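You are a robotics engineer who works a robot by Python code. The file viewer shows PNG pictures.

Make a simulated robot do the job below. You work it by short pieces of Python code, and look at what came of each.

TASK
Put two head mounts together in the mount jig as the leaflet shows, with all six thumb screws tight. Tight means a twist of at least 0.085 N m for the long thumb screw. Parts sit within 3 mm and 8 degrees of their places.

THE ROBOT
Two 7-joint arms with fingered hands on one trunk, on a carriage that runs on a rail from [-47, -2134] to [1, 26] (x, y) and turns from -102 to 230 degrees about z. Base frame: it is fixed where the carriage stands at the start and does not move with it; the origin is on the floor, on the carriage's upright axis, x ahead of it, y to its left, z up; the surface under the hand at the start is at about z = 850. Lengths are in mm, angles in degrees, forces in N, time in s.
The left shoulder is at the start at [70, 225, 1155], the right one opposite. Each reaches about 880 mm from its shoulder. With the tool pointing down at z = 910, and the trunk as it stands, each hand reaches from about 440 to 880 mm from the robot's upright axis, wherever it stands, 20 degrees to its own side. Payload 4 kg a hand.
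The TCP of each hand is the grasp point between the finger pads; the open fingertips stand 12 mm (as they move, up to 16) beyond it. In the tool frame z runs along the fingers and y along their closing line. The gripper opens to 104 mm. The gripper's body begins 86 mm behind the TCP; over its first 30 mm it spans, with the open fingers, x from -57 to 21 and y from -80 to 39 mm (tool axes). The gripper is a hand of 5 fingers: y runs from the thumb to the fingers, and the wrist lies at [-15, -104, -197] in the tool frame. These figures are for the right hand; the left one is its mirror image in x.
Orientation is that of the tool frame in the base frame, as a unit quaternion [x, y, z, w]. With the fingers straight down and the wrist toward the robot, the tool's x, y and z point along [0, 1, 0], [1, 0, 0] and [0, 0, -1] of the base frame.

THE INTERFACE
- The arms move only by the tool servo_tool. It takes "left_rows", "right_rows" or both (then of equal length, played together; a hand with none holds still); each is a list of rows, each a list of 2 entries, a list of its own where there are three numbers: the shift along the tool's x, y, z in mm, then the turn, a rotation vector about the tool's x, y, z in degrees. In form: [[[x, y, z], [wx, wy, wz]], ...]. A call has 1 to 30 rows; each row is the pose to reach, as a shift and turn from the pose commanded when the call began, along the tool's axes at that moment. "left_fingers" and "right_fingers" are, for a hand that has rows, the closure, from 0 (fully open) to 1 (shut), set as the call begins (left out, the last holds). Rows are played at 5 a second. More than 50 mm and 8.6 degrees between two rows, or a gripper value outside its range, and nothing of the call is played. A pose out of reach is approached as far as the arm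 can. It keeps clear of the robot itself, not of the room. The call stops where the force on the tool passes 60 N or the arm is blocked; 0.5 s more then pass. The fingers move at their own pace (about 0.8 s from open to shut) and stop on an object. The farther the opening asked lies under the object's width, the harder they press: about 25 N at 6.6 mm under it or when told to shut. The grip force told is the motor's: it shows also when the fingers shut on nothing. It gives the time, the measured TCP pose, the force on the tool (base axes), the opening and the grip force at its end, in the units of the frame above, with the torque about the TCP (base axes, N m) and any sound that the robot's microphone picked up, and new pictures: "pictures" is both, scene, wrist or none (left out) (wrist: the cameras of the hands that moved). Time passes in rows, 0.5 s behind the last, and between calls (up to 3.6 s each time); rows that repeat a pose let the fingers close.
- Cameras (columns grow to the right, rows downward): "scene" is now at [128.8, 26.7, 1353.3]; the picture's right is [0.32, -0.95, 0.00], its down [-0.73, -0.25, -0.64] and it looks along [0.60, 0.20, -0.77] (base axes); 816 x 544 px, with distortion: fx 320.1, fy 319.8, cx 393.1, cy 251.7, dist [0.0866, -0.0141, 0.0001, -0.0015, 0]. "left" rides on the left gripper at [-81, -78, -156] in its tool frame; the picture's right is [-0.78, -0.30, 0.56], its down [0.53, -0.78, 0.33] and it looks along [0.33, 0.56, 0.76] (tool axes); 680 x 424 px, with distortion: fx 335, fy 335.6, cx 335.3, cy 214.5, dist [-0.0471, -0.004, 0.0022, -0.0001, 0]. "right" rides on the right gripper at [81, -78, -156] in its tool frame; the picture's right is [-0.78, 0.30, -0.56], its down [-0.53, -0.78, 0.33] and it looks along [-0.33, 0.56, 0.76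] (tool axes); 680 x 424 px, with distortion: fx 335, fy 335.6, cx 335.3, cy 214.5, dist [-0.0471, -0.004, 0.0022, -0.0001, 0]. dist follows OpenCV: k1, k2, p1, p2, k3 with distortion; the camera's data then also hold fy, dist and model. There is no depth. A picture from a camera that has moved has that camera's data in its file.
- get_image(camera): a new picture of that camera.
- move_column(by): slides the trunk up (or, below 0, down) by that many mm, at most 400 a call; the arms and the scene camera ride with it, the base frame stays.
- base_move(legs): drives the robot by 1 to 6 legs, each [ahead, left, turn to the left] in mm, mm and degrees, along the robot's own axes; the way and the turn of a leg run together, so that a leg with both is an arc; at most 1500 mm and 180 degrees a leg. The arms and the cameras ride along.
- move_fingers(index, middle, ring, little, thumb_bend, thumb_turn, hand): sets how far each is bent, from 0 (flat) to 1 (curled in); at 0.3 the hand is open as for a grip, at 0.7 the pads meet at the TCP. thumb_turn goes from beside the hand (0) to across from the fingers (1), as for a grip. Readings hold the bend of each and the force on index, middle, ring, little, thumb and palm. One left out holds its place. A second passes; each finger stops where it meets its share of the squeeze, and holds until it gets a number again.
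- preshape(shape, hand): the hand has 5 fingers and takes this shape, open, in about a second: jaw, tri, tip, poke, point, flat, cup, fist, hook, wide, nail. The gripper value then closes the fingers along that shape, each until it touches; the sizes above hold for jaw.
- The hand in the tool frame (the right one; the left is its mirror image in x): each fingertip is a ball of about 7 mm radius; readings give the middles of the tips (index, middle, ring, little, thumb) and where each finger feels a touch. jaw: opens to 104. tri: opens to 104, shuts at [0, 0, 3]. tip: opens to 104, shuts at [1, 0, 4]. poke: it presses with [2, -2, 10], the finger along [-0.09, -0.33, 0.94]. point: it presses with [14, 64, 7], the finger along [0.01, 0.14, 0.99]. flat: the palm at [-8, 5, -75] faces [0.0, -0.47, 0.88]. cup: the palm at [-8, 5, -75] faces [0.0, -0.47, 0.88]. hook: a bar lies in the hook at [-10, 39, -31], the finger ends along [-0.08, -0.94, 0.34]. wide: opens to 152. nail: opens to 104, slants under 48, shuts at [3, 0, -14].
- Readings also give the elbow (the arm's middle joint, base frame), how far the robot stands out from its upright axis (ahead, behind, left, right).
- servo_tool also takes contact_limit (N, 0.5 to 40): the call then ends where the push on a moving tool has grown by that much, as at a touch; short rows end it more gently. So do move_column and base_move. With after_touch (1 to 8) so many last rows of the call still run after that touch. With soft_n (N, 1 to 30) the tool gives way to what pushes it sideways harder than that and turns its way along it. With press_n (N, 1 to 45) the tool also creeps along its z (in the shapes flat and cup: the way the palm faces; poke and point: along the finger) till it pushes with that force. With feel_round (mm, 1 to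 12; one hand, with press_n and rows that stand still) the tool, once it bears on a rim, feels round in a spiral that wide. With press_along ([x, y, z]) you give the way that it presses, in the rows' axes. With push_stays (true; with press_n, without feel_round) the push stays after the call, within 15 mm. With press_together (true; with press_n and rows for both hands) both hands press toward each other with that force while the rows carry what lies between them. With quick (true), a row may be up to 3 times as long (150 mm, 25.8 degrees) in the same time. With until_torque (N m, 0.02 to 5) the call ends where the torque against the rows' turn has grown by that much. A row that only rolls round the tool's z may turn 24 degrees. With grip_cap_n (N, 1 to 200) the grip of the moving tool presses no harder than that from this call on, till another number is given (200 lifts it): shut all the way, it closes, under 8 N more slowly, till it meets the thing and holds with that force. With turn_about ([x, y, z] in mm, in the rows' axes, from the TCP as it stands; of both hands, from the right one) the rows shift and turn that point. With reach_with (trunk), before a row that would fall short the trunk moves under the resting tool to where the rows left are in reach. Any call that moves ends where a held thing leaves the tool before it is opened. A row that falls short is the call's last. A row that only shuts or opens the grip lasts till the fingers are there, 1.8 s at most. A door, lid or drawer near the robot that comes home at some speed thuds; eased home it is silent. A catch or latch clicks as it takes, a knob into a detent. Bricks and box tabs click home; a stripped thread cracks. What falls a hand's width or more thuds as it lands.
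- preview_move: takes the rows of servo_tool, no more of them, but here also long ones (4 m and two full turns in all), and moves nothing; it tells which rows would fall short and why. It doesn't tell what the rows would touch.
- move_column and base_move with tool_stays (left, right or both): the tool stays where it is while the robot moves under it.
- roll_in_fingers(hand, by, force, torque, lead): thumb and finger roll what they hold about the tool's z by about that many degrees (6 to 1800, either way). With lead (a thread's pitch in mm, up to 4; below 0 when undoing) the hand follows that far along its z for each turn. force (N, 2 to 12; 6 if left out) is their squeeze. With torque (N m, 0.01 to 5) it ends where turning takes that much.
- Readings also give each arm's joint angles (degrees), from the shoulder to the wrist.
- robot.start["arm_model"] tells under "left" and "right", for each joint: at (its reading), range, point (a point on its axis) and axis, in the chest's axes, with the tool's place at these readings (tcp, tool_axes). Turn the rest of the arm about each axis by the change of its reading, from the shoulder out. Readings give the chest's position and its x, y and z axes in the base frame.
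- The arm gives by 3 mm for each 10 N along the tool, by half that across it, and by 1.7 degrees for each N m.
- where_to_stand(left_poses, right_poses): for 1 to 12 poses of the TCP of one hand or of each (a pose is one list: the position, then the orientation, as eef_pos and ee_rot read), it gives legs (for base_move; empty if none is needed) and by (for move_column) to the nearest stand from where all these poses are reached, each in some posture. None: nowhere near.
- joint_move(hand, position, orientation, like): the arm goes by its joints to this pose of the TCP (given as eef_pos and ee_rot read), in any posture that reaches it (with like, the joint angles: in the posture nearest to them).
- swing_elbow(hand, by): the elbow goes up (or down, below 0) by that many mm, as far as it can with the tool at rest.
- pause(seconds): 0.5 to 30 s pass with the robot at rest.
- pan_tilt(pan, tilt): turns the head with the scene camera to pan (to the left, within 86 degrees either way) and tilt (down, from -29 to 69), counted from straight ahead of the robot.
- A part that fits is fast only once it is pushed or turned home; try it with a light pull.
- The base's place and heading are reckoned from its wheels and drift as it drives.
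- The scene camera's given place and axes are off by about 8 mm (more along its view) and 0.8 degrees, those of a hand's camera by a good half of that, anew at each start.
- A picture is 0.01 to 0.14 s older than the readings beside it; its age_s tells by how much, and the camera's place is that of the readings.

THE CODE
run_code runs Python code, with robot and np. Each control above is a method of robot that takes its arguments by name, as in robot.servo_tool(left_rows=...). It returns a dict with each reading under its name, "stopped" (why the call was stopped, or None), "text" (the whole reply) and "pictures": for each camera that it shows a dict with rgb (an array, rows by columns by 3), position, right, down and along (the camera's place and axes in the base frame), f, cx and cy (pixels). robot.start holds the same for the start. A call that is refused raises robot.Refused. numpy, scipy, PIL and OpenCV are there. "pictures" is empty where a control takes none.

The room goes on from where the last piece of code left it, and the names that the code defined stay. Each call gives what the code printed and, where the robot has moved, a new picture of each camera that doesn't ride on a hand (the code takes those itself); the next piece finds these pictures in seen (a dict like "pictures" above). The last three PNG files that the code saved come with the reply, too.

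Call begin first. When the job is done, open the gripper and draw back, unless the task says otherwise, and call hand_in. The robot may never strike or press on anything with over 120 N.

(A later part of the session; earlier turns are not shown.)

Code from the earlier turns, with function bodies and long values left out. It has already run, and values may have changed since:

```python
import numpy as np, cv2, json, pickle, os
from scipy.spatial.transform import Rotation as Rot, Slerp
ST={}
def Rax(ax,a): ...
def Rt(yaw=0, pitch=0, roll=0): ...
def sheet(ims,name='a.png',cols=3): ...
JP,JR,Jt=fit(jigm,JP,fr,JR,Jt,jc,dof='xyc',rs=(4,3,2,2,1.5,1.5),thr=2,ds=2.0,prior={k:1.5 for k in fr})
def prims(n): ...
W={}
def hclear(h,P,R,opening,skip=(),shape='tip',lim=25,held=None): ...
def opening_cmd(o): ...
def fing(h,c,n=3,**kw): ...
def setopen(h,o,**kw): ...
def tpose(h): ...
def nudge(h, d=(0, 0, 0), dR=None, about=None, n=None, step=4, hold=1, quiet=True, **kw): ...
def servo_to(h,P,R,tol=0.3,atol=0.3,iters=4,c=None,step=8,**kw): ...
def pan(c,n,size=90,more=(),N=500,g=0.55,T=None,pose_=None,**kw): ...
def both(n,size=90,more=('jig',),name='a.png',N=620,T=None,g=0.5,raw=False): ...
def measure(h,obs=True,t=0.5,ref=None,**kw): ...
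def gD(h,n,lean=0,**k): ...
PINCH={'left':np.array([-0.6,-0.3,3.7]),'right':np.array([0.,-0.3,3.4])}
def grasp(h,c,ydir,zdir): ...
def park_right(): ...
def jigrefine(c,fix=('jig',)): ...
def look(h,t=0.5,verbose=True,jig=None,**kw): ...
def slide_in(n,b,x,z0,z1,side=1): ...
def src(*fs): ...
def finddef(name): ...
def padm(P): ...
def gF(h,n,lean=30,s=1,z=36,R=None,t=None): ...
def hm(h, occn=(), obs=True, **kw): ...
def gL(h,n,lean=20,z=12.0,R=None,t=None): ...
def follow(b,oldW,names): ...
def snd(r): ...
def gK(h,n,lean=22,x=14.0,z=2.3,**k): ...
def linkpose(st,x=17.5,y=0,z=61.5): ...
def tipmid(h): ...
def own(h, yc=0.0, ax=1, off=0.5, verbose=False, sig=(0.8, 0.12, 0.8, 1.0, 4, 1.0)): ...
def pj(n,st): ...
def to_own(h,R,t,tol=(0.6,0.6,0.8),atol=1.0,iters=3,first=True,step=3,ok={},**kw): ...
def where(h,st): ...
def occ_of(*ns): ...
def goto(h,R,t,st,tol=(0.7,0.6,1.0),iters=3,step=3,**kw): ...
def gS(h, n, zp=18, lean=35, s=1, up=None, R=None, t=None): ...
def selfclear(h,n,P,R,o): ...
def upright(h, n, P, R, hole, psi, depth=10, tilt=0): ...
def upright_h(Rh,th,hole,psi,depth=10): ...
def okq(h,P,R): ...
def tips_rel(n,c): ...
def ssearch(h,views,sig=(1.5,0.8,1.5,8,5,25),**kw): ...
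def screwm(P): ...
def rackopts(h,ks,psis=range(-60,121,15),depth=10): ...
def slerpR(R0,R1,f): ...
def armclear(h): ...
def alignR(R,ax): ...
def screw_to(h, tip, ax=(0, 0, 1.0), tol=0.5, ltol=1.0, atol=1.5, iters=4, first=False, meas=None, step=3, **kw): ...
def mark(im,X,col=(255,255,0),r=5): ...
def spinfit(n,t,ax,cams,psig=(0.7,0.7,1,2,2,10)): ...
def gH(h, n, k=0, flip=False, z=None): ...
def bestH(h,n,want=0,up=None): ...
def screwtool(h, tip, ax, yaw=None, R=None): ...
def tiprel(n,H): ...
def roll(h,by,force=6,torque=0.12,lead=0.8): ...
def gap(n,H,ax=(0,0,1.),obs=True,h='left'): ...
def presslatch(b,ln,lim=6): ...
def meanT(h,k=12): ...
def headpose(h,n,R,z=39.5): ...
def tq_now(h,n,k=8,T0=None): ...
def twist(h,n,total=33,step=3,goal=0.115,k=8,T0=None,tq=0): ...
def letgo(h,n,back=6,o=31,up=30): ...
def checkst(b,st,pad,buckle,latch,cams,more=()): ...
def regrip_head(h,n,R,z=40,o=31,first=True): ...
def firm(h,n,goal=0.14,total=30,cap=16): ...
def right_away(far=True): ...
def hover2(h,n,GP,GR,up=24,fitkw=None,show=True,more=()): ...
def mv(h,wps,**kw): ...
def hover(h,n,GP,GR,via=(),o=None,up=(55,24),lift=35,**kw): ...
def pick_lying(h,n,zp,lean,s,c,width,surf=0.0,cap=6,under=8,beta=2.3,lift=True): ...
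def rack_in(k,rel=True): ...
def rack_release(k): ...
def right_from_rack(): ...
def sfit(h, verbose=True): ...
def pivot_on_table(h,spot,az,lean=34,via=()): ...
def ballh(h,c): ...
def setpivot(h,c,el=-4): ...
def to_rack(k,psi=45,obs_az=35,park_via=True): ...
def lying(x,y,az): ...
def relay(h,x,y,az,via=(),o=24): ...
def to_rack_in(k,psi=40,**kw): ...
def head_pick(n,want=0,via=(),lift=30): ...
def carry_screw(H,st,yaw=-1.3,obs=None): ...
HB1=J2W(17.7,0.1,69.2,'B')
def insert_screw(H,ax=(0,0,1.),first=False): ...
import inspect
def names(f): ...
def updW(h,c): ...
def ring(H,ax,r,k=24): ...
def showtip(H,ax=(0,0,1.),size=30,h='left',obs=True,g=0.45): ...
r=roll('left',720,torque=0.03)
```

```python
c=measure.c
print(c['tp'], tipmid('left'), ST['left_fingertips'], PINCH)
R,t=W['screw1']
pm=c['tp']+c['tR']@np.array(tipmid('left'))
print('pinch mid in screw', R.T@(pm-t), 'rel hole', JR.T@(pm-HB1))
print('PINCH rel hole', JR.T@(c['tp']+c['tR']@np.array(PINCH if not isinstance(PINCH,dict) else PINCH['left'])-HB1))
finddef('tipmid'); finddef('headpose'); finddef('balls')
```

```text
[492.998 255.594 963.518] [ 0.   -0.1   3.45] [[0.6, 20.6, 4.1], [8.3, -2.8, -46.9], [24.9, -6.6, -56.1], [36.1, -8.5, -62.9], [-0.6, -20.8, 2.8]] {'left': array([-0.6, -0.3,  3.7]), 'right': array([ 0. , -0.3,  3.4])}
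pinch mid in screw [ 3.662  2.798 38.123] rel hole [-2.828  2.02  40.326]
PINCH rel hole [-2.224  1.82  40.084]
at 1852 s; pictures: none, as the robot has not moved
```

```python
n='screw1'
R,t=W[n]; R=Rot.from_rotvec(np.cross(R[:,2],[0,0,1.])).as_matrix()@R
W[n]=(R,HB1+JR@np.array([0.3,0,2.0]))
setopen('left',31)
GP=headpose('left',n,Rt(-1.3),z=38.5); print(GP)
servo_to('left',GP[0] if isinstance(GP,tuple) else GP,Rt(-1.3),tol=0.7,atol=1)
gap('screw1',HB1)
c=measure.c; print('PINCH rel hole', JR.T@(c['tp']+c['tR']@PINCH['left']-HB1))
```

```text
(array([491.113, 253.063, 963.943]), array([[ 0.023,  1.   ,  0.   ],
       [ 1.   , -0.023,  0.   ],
       [ 0.   ,  0.   , -1.   ]]))
   servo 691 n 432 err [-2.   -2.48  0.42] 0.75
   servo 692 n 416 err [-0.13 -0.86  0.36] 0.2
   servo 693 n 419 err [ 0.46  0.64 -0.79] 0.52
   servo 694 n 412 err [ 0.66 -0.47  0.51] 0.24
   servo end 695 [0.13 1.   0.32] 0.24
screw1 score 0.31 shoulder [490.62 252.25 921.77] axis [ 0.011 -0.013  1.   ] lobe az 47.6
   gap (jig axes) [ 0.53 -0.18  2.03]
PINCH rel hole [ 1.216 -0.115 40.1  ]
at 1859 s; pictures: scene
```

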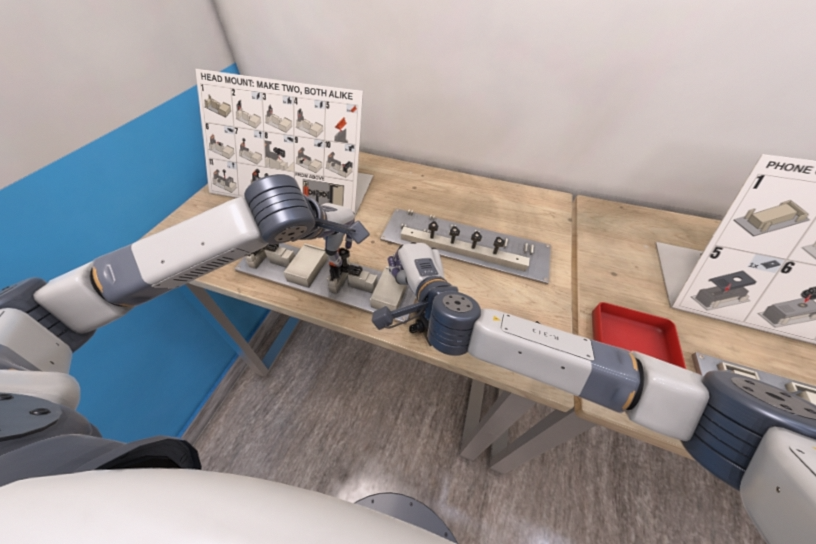

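```python
r=roll('left',540,torque=0.05)
gap('screw1',HB1)
print(r['stopped'])
both('screw1',70,more=('link4','latch1'),T=HB1+[0,0,20],raw=True,N=560)
```

```text
time: 1891.3 | left_eef_pos: [491.1, 252.7, 962.9] | left_wrist_force: [-0.2, -0.5, -0.7] | left_mean force: [0.29, -0.03, 0.1] | left_wrist_torque: [0.02, 0.01, 0.0] | left_opening: 22.0 | left_finger forces: [0.0, 0.0, 0.1, 0.1, 0.0, 0.0] | left_joint angles: [27.0, 55.5, -34.5, 126.4, 35.6, -80.7, 48.1] | fingers rolled: 541.0 | strokes: 15
screw1 score 0.27 shoulder [490.01 252.64 920.4 ] axis [ 0.009 -0.022  1.   ] lobe az 81.8
   gap (jig axes) [ 0.15 -0.79  0.66]
None
at 1892 s; pictures: scene, a.png
```

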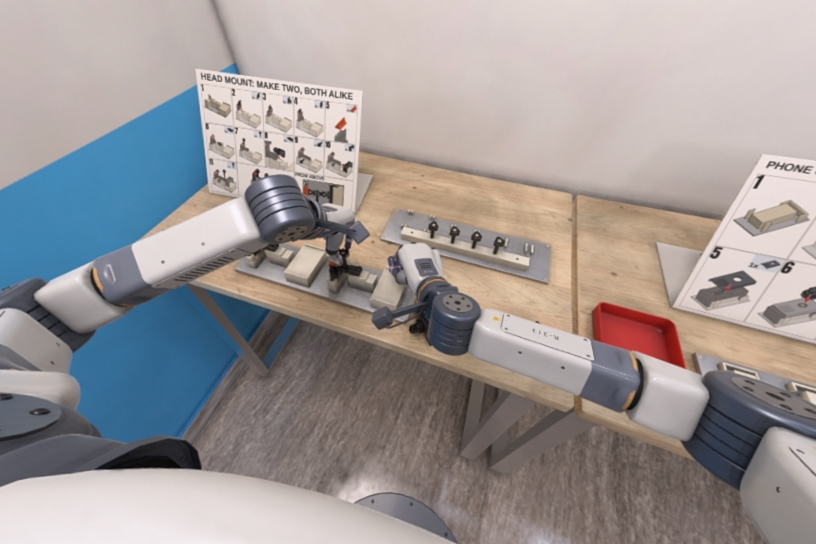

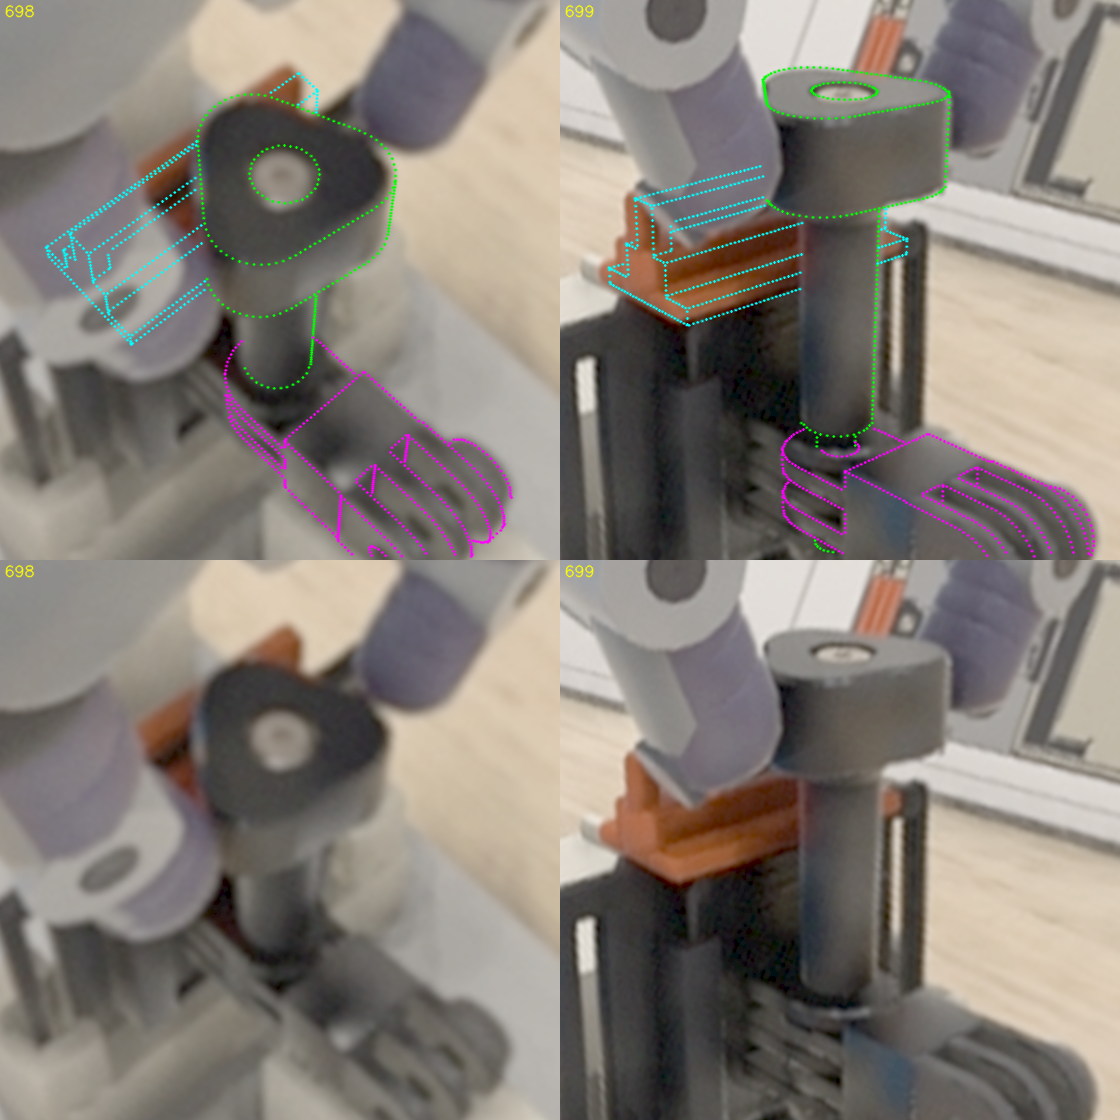

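```python
r=roll('left',400,torque=0.05)
gap('screw1',HB1)
print(r['stopped'])
both('screw1',70,more=('link4','latch1'),T=HB1+[0,0,20],raw=True,N=560)
```

```text
time: 1904.6 | left_eef_pos: [490.9, 252.6, 963.3] | left_wrist_force: [-0.2, -0.2, 0.4] | left_mean force: [-0.16, 0.03, -0.12] | left_wrist_torque: [-0.01, -0.02, 0.02] | left_opening: 21.2 | left_finger forces: [0.1, 0.0, 0.1, 0.1, 0.0, 0.1] | left_joint angles: [27.0, 55.5, -34.5, 126.3, 35.6, -80.6, 48.1] | fingers rolled: 198.0 | strokes: 5 | stopped: the twist at the wrist rose to the torque asked for
screw1 score 0.29 shoulder [490.73 252.4  920.05] axis [ 0.008 -0.013  1.   ] lobe az 17.9
   gap (jig axes) [ 0.37 -0.07  0.3 ]
the twist at the wrist rose to the torque asked for
at 1905 s; pictures: scene, a.png
```

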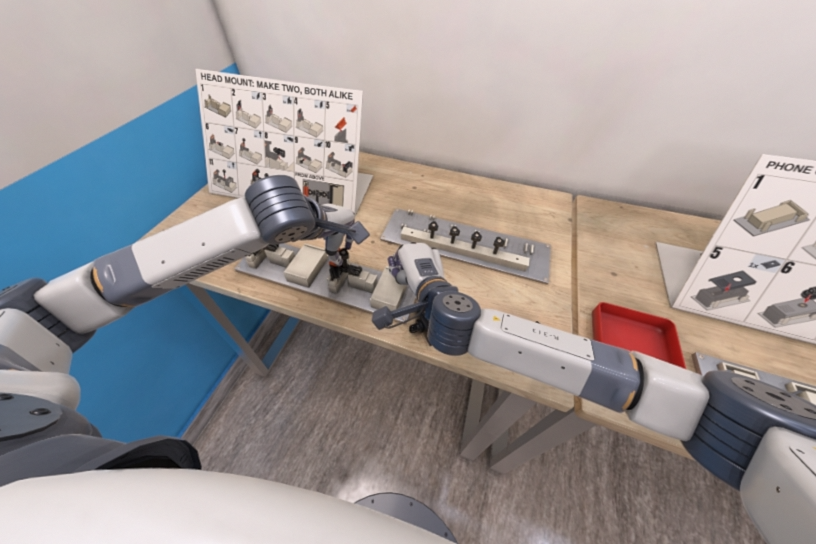

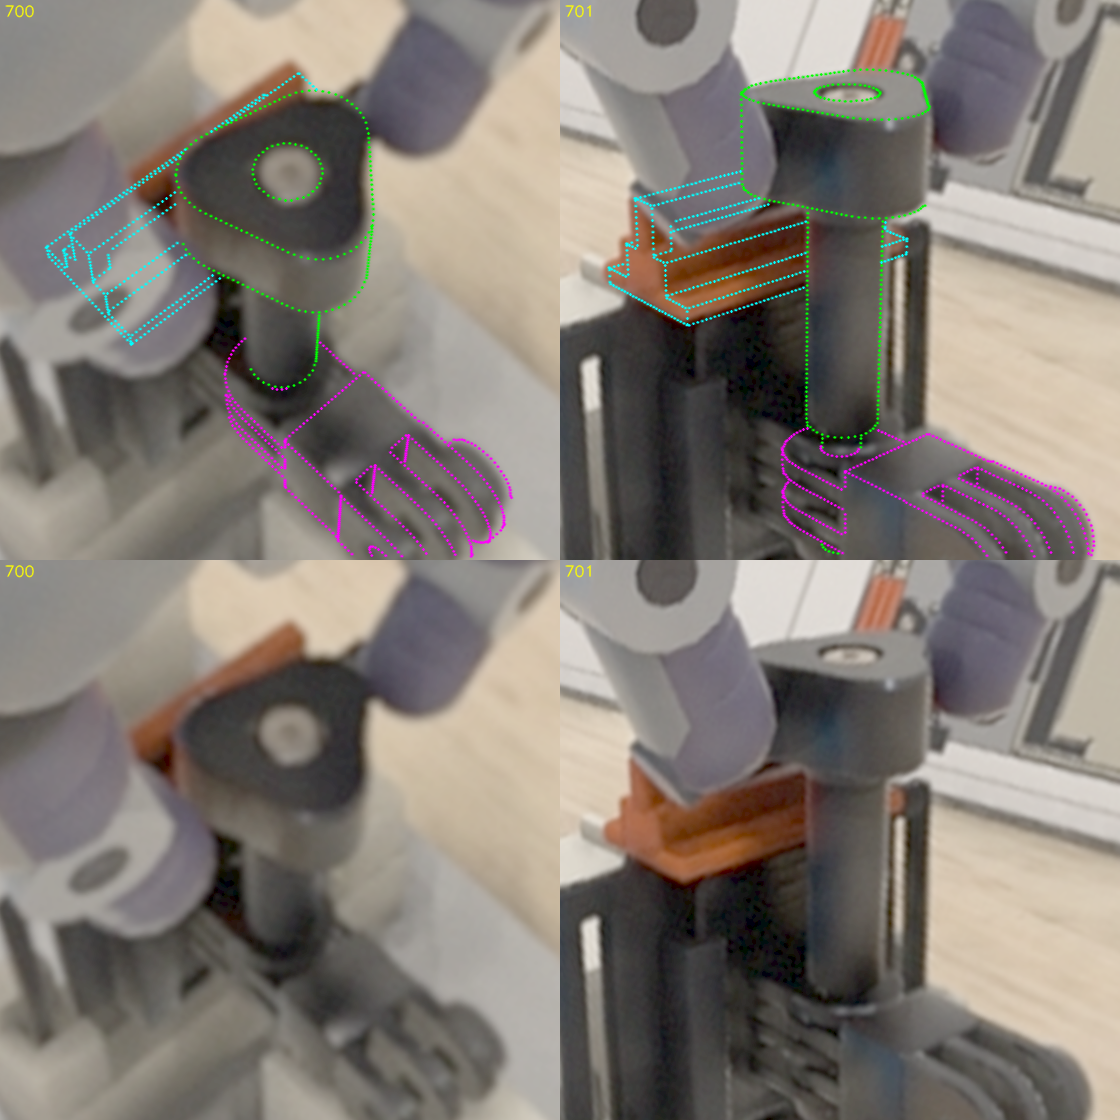

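```python
n='screw1'
regrip_head('left',n,Rt(-1.3+15))
firm('left',n,goal=0.14)
```

```text
path: near [(4.1, 'index', 'screw1'), (6.4, 'thumb', 'screw1')] margin 16 q [38, 55, -44, 128, 33, -92, 66] 
   servo 702 n 658 err [-0.99 -0.49 -6.94] 0.52
   servo 703 n 615 err [-0.98  0.67  0.36] 0.27
   servo end 704 [-0.53 -0.46 -0.78] 0.47
   servo 705 n 592 err [ 1.63 -0.55 -3.43] 0.33
   servo 706 n 568 err [ 0.05  1.05 -0.61] 0.25
   servo 707 n 569 err [0.52 0.16 0.64] 0.26
   servo 708 n 558 err [0.16 0.46 0.57] 0.51
   free [ 0.005  0.001 -0.002] [ 0.08  0.06 -0.09]
   grip [6.5, 0.0, 0.0, 0.0, 6.8, 0.1] [[1.1, 11.8, 4.1], None, None, None, [0.4, -9.9, 3.1]]
   turned 3.0 torque 0.004 F [ 0.2 -0.1  0.1] ff [6.3, 6.9] tcp [493.2, 252.2, 963.3]
   turned 6.0 torque 0.024 F [-0.  -0.3  0. ] ff [6.1, 6.7] tcp [492.1, 252.5, 963.7]
   turned 9.0 torque 0.019 F [ 0.1 -0.2 -0. ] ff [5.6, 6.8] tcp [492.3, 251.1, 964.0]
   turned 12.0 torque 0.042 F [ 0.3 -0.2 -0. ] ff [5.6, 6.5] tcp [491.0, 252.5, 963.0]
   turned 15.0 torque 0.021 F [-0.3  0.2  0.4] ff [11.9, 12.9] tcp [491.5, 252.4, 962.9]
   turned 18.0 torque -0.015 F [-1.  -2.8 -0.1] ff [10.8, 9.7] tcp [490.4, 250.6, 963.6]
   turned 21.0 torque -0.044 F [-0.4 -3.2 -0.6] ff [6.4, 5.2] tcp [491.8, 249.5, 963.9]
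   turned 24.0 torque -0.013 F [-0.3 -3.5  0.8] ff [2.2, 1.5] tcp [490.9, 250.5, 964.4]
   turned 27.0 torque 0.016 F [-0.6 -3.1  0. ] ff [2.3, 2.5] tcp [490.8, 250.4, 965.1]
   turned 30.0 torque 0.010 F [-1.3 -2.8  0.1] ff [4.0, 4.7] tcp [490.2, 249.5, 963.5]
   held torque 0.009
at 1962 s; pictures: scene
```

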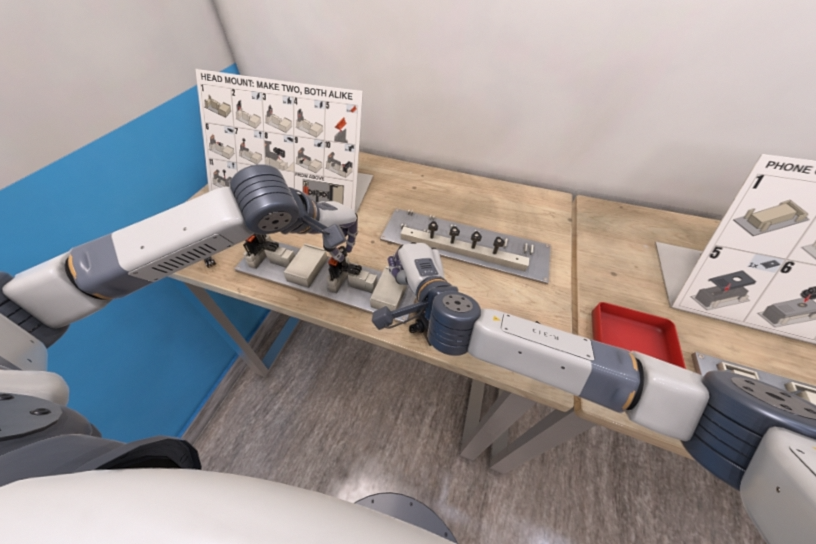

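```python
gap('screw1',HB1)
both('screw1',70,more=('link4','latch1'),T=HB1+[0,0,20],raw=True,N=560)
print(ST['left_fingertips'],ST['left_touch'],ST['left_opening'])
```

```text
screw1 score 0.12 shoulder [490.22 252.68 919.65] axis [-0.003  0.006  1.   ] lobe az 92.0
   gap (jig axes) [ 0.1  -0.58 -0.09]
[[0.5, 14.1, 4.2], [9.4, -3.4, -50.0], [24.8, -6.9, -58.0], [36.2, -7.7, -64.9], [-0.7, -12.7, 3.6]] [[2.3, 9.5, 4.0], None, None, None, [2.8, -7.4, 3.2]] 11.3
at 1963 s; pictures: scene, a.png
```

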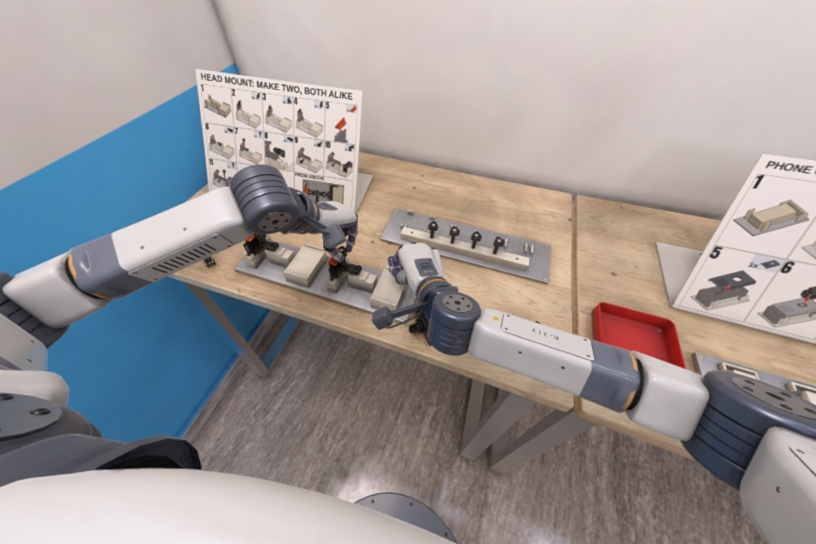

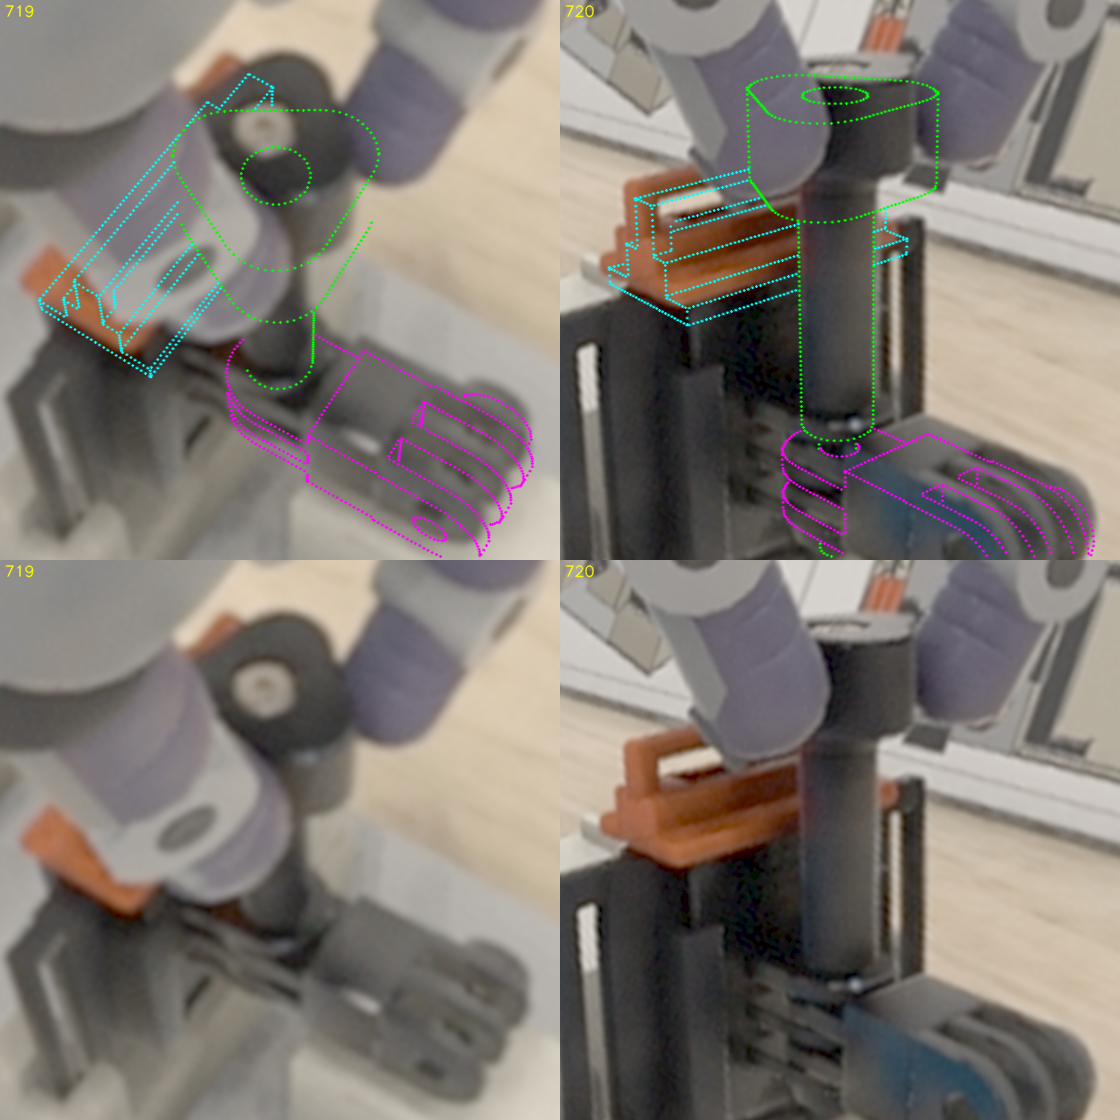

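```python
finddef('release'); finddef('setopen'); finddef('fing')
```

```text
at 1963 s; pictures: none, as the robot has not moved
```

```python
nudge('left',JR@np.array([1.5,0,-1.5]),n=3)
for o in (13,16,20,25,32):
    r=fing('left',opening_cmd(o),3); snd(r); print(o,ST['left_opening'],ST['left_finger forces'],ST['left_wrist_force'])
W['screw1']=(W['screw1'][0],HB1+JR@np.array([0.3,0,0.2]))
gap('screw1',HB1)
both('screw1',90,more=('link4','latch1'),T=HB1+[0,0,10],raw=True,N=560)
```

```text
13 13.1 [0.8, 0.0, 0.0, 0.0, 0.7, 0.1] [0.0, -0.1, 1.2]
16 17.2 [2.9, 0.0, 0.0, 0.0, 2.9, 0.0] [0.3, 0.2, -0.3]
20 18.8 [0.3, 0.1, 0.0, 0.0, 0.4, 0.0] [-0.1, -1.0, 1.1]
25 22.3 [0.0, 0.0, 0.0, 0.0, 0.2, 0.0] [-0.2, -0.2, 1.0]
32 32.3 [0.1, 0.0, 0.0, 0.0, 0.1, 0.0] [0.4, 0.0, 0.1]
screw1 score 0.3 shoulder [490.57 252.36 920.06] axis [ 0.005 -0.018  1.   ] lobe az 14.2
   gap (jig axes) [ 0.41 -0.22  0.31]
at 1970 s; pictures: scene, a.png
```

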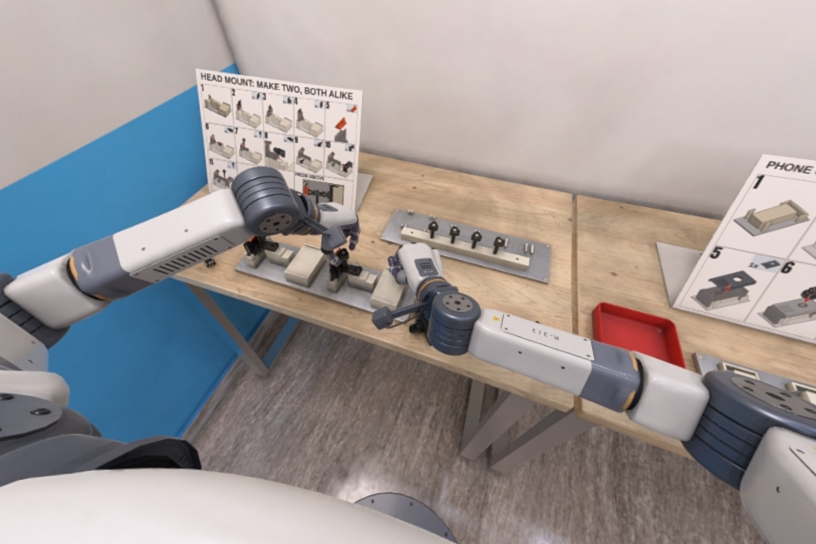

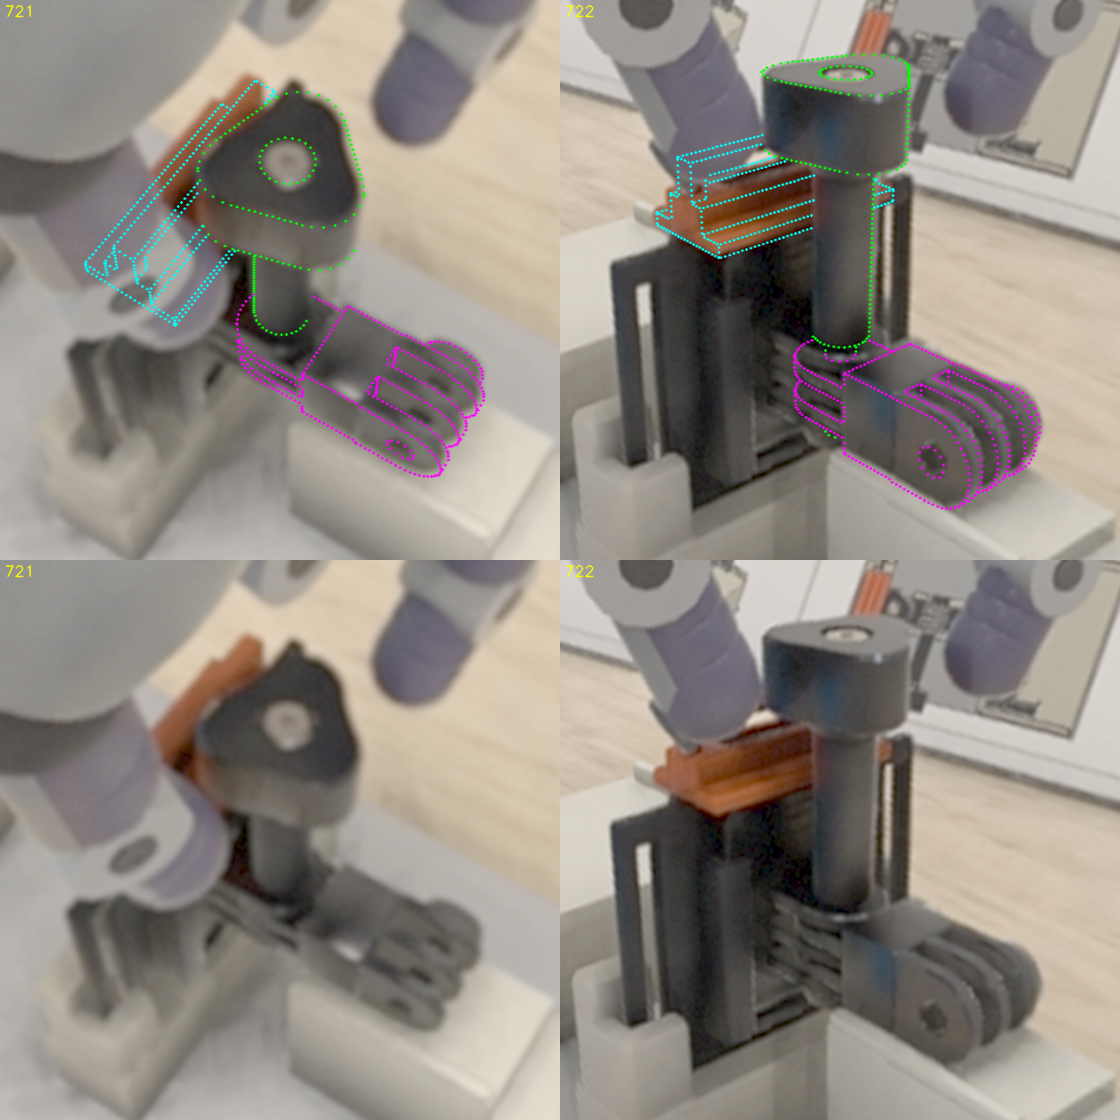

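```python
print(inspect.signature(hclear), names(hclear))
print(prims('latch1')[:6] if False else '')
n='screw1'
for z in (40,41.5):
    for yaw in (35,25,15,0,-15,-30,-45):
        P,R=headpose('left',n,Rt(-1.3+yaw),z=z)
        try:
            print(z,yaw,hclear('left',P,R,26,skip=('screw1',))[:2])
        except Exception as e: print(e); break
```

```text
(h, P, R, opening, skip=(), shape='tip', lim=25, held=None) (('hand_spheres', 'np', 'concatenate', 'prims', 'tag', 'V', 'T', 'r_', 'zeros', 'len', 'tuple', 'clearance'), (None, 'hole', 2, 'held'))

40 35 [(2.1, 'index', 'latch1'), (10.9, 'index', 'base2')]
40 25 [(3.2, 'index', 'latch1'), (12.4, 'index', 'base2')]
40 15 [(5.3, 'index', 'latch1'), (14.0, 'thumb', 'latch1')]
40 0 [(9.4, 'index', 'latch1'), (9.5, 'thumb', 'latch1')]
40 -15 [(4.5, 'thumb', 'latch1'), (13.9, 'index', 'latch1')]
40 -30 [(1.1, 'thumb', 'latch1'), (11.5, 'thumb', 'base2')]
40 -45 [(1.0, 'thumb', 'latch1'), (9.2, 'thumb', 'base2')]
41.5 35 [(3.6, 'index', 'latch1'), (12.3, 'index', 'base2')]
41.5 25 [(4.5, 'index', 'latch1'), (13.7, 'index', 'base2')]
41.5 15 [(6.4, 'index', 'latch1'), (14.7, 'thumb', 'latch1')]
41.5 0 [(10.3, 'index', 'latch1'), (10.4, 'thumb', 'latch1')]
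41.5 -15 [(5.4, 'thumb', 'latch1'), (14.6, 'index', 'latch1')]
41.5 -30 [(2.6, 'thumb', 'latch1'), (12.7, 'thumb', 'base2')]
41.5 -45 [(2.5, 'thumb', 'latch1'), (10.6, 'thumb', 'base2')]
at 1970 s; pictures: none, as the robot has not moved
```

```python
n='screw1'
R,t=W[n]; 
hd=t+R[:,2]*40; print(JR.T@(hd-HB1))
W[n]=(Rot.from_rotvec(np.cross(R[:,2],[0,0,1.])).as_matrix()@R, np.r_[hd[:2],t[2]])
P,R=headpose('left',n,Rt(-1.3),z=41)
servo_to('left',P,R,tol=0.7,atol=1)
r=roll('left',120,force=12,torque=0.10); snd(r)
gap('screw1',HB1)
both('screw1',90,more=('link4','latch1'),T=HB1+[0,0,10],raw=True,N=560)
```

```text
[ 1.123 -0.003 40.305]
   servo 723 n 246 err [0.52 2.23 2.51] 15.0
   servo 724 n 416 err [-0.84  0.69  0.03] 0.51
   servo 725 n 426 err [-0.49 -0.34 -0.12] 0.24
time: 1984.3 | left_eef_pos: [490.9, 252.9, 963.6] | left_wrist_force: [-0.6, 1.2, -0.1] | left_mean force: [-0.13, -0.09, 0.19] | left_wrist_torque: [-0.04, -0.02, 0.06] | left_opening: 23.7 | left_finger forces: [0.0, 0.0, 0.0, 0.0, 0.0, 0.0] | left_joint angles: [27.0, 55.2, -34.0, 126.4, 35.9, -81.2, 47.6] | fingers rolled: 119.0 | strokes: 4
screw1 score 0.21 shoulder [490.26 252.07 920.09] axis [-0.013 -0.007  1.   ] lobe az 6.2
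   gap (jig axes) [ 0.72 -0.53  0.34]
at 1985 s; pictures: scene, a.png
```

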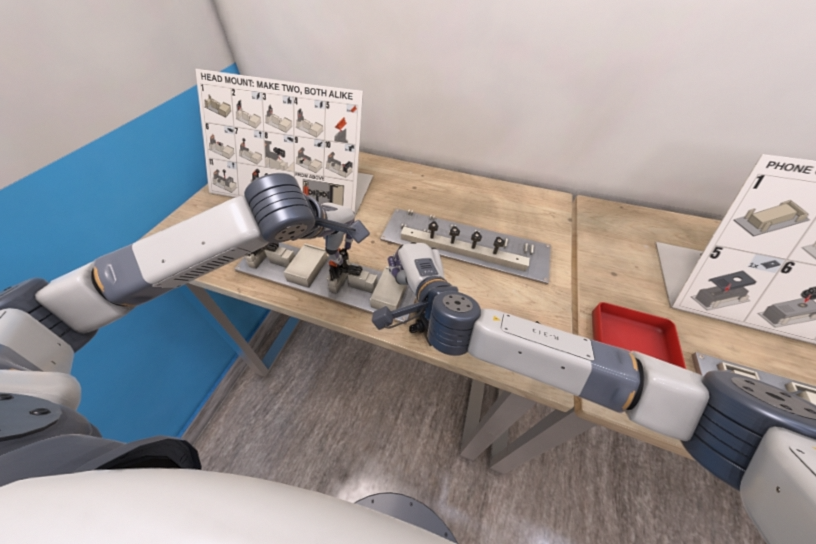

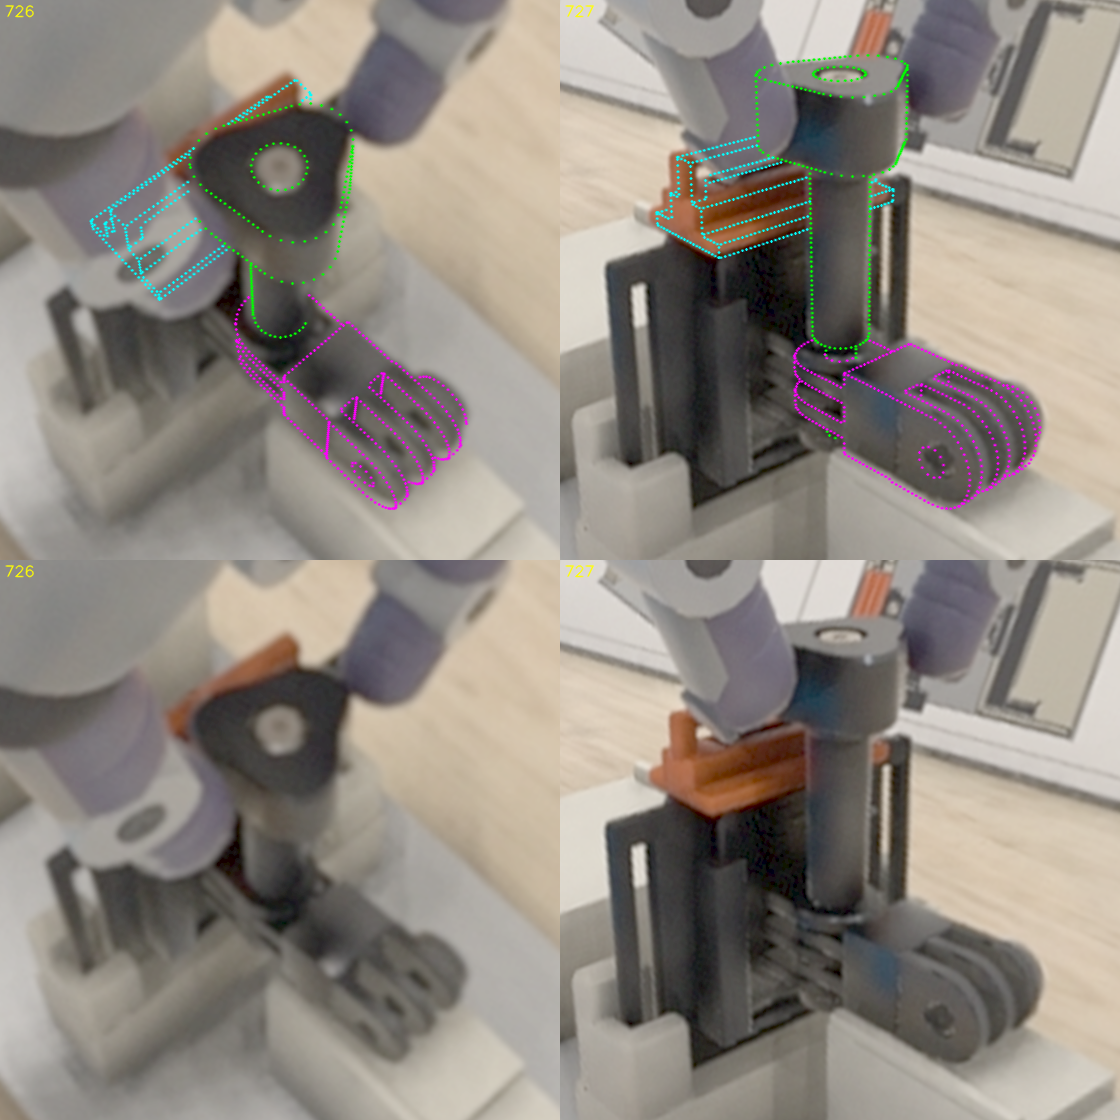

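```python
n='screw1'
R,t=W[n]; 
W[n]=(Rot.from_rotvec(np.cross(R[:,2],[0,0,1.])).as_matrix()@R, HB1+JR@np.array([0.7,-0.3,0.3]))
setopen('left',31)
P,R=headpose('left',n,Rt(8),z=39.5)
servo_to('left',P,R,tol=0.6,atol=1)
T0=meanT('left',10); print(T0)
for k in range(3):
    r=fing('left',opening_cmd(12),8,grip_cap_n=16); snd(r)
    print(ST['left_finger forces'],ST['left_touch'],ST['left_opening'],ST['left_mean force'])
```

```text
servo 728 n 423 err [-0.41  0.41 -1.38] 9.23
   servo 729 n 497 err [ 0.41 -0.84 -0.87] 0.29
   servo 730 n 501 err [-0.04  0.57 -0.02] 0.28
(array([-0.005,  0.008, -0.002]), array([ 0.22, -0.19, -0.18]), array([0.008, 0.007, 0.005]))
[6.4, 0.0, 0.0, 0.1, 6.1, 0.0] [[-0.6, 10.6, 3.9], None, None, None, [0.2, -11.8, 2.5]] 19.5 [0.22, 0.02, -0.14]
[6.3, 0.1, 0.0, 0.1, 5.8, 0.0] [[-0.6, 9.8, 4.7], None, None, None, [0.8, -11.7, 2.5]] 19.5 [0.63, 0.02, -0.01]
[6.1, 0.1, 0.0, 0.0, 5.8, 0.0] [[-0.3, 10.2, 3.8], None, None, None, [-1.4, -12.2, 3.2]] 19.6 [0.45, 0.06, -0.09]
at 1999 s; pictures: scene
```

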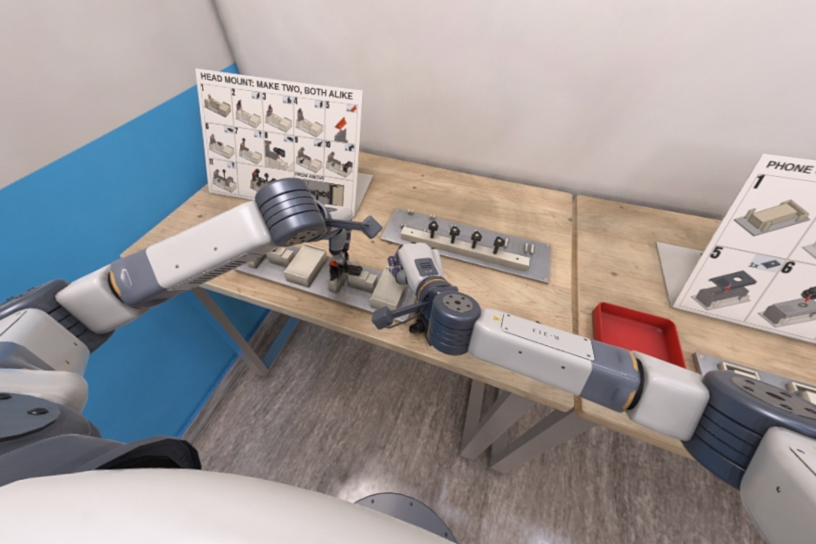

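```python
for cap,o in ((22,12),(30,8)):
    r=fing('left',opening_cmd(o),8,grip_cap_n=cap); snd(r)
    print(cap,ST['left_finger forces'],ST['left_grip_force'],ST['left_touch'],ST['left_opening'],ST['left_mean force'])
print(r['text'])
```

```text
22 [9.2, 0.1, 0.1, 0.0, 8.6, 0.1] 9.6 [[0.4, 11.4, 4.6], None, None, None, [0.3, -12.0, 2.0]] 17.9 [0.57, -0.07, 0.21]
30 [9.9, 0.1, 0.0, 0.1, 9.7, 0.1] 11.6 [[-0.2, 11.6, 4.1], None, None, None, [-0.5, -11.8, 3.0]] 16.5 [0.83, -0.02, 0.15]
time: 2002.9
left_eef_pos: [491.4, 253.0, 963.8]
left_ee_rot: [0.657, 0.754, 0.001, 0.0]
left_wrist_force: [1.0, -0.4, 1.5]
left_mean force: [0.83, -0.02, 0.15]
left_wrist_torque: [-0.01, -0.01, -0.06]
left_opening: 16.5
left_grip_force: 11.6
left_shape: tip
left_bend: [0.63, 1.0, 1.0, 1.0, 0.63, 1.0]
left_finger forces: [9.9, 0.1, 0.0, 0.1, 9.7, 0.1]
left_fingertips: [[-2.0, 15.1, 4.1], [7.4, -2.3, -59.1], [24.8, -3.2, -66.1], [37.4, -4.7, -71.2], [-0.5, -16.4, 2.8]]
left_touch: [[-0.2, 11.6, 4.1], -, -, -, [-0.5, -11.8, 3.0]]
left_joint angles: [28.0, 52.6, -35.6, 127.0, 30.6, -87.7, 56.2]
left_elbow: [186.3, 486.6, 1074.4]
right_eef_pos: [525.1, 146.2, 912.1]
right_ee_rot: [0.481, 0.828, 0.279, 0.074]
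right_wrist_force: [0.4, 0.2, 0.4]
right_mean force: [0.25, -0.03, -0.08]
right_wrist_torque: [-0.02, -0.02, -0.02]
right_opening: 96.2
right_grip_force: 0.1
right_shape: fist
right_bend: [1.0, 1.0, 1.0, 1.0, 0.85, 0.85]
right_finger forces: [0.0, 0.0, 0.0, 0.0, 0.0, 0.1]
right_fingertips: [[4.9, -4.6, -58.4], [-10.0, -6.8, -56.7], [-25.1, -9.6, -63.0], [-37.8, -10.3, -67.3], [20.0, 17.9, -19.2]]
right_joint angles: [52.5, 16.1, -90.2, 99.8, -14.6, -51.2, 87.4]
right_elbow: [334.7, -301.3, 1051.5]
left joints allow a turn about the tool's z of: [230.0, -100.0]
trunk travel left (down, up): [-750.0, 190.0]
robot x, y, heading: [3.7, 1.7, -0.0]
stands out: [551.0, 228.0, 567.0, 2356.0]
chest position: [0.7, 0.2, 1255.5]
chest axes: [[1.0, 0.0, -0.0001], [0.0, 1.0, 0.0], [0.0001, 0.0, 1.0]]
head pan, tilt: [18.7, 50.6]
at 2003 s; pictures: scene
```

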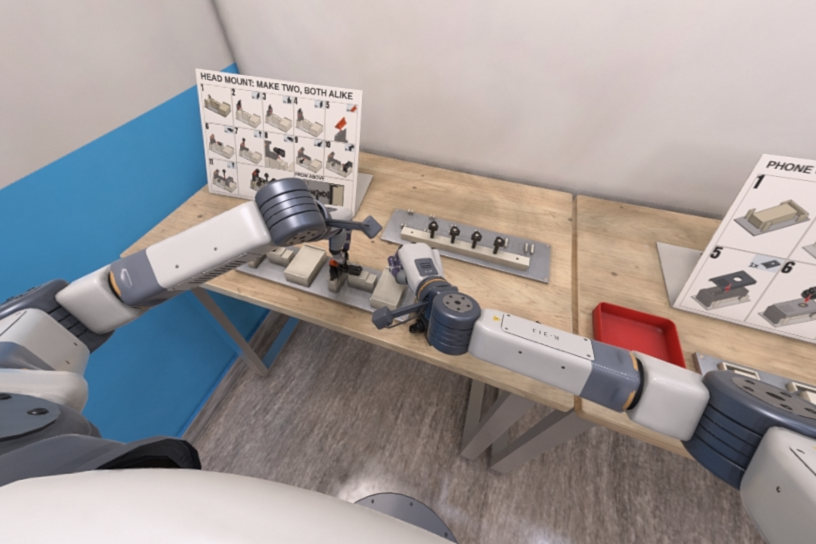

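```python
def twist2(h,n,T0,goal=0.125,total=24,step=3,k=7,fl=2.5):
    ax=W[n][0][:,2]; done=0; best=0; tq=0
    F0=T0[1]
    while done<total:
        st=step if tq<goal-0.035 else 2
        P,R=tpose(h)
        r=nudge(h,(0,0,0),Rax(ax,-st),about=P+R@PINCH[h],n=1,hold=1); snd(r); done+=st
        T,F,_=meanT(h,k); T=T-T0[0]; F=F-F0
        tq=float(T@ax); lat=F-ax*(F@ax)
        print('   turned %.0f torque %.3f F %s ff %s open %.1f tips %s'%(done,tq,F.round(1),[ST[h+'_finger forces'][i] for i in (0,4)],ST[h+'_opening'],[ST[h+'_fingertips'][i] for i in (0,4)]))
        best=max(best,tq)
        if tq>=goal or r['stopped']: break
        if np.linalg.norm(lat)>fl or tq<best-0.04: print('   slip/side force'); break
    return tq,done
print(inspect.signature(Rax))
twist2('left',n,T0)
```

```text
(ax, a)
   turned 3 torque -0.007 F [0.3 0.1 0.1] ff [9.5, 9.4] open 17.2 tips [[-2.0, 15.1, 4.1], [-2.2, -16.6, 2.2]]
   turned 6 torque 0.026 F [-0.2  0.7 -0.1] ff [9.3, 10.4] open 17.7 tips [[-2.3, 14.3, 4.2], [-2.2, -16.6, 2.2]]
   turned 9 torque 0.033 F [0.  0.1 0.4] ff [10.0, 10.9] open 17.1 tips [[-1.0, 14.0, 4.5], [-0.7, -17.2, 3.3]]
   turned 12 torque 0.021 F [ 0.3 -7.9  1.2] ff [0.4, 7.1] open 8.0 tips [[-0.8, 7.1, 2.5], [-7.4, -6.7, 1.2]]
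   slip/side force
at 2020 s; pictures: scene
```

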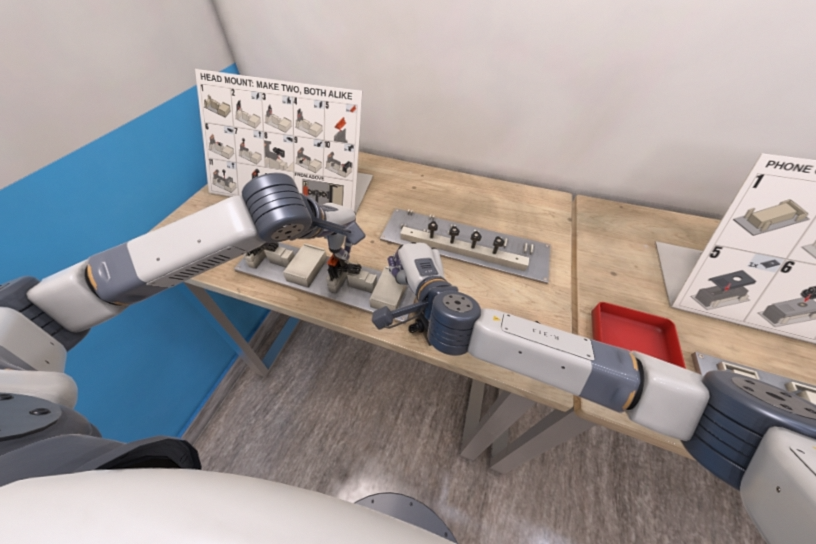

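```python
cl=look('left',verbose=False); cr=look('right',verbose=False)
ims=[pan(c,'screw1',110,more=('link4','latch1'),T=HB1+[0,0,10],N=560) for c in (cl,cr)]
for o in (11,14,18,24,32):
    r=fing('left',opening_cmd(o),3,grip_cap_n=8); snd(r); print(o,ST['left_opening'],ST['left_finger forces'],ST['left_wrist_force'])
gap('screw1',HB1)
ims+=[pan(c,'screw1',110,more=('link4','latch1'),T=HB1+[0,0,10],N=560) for c in (measure.c,measure.co)]
sheet(ims,'a.png',2)
```

```text
11 11.2 [0.0, 0.0, 0.1, 0.1, 8.3, 0.1] [4.0, -8.5, 0.3]
   SOUND ['heard: pop']
14 16.2 [0.0, 0.0, 0.0, 0.1, 9.8, 0.0] [5.8, -9.5, 1.3]
18 20.8 [0.0, 0.0, 0.1, 0.1, 0.1, 0.0] [-0.4, 0.3, -0.2]
24 24.6 [0.1, 0.0, 0.1, 0.0, 0.0, 0.0] [-0.1, 0.4, -0.7]
32 32.4 [0.0, 0.1, 0.0, 0.0, 0.1, 0.1] [-0.2, -0.5, -0.3]
screw1 score 0.22 shoulder [490.75 251.93 920.03] axis [-0.005 -0.008  1.   ] lobe az 16.0
   gap (jig axes) [ 0.84 -0.04  0.28]
at 2027 s; pictures: scene, a.png
```

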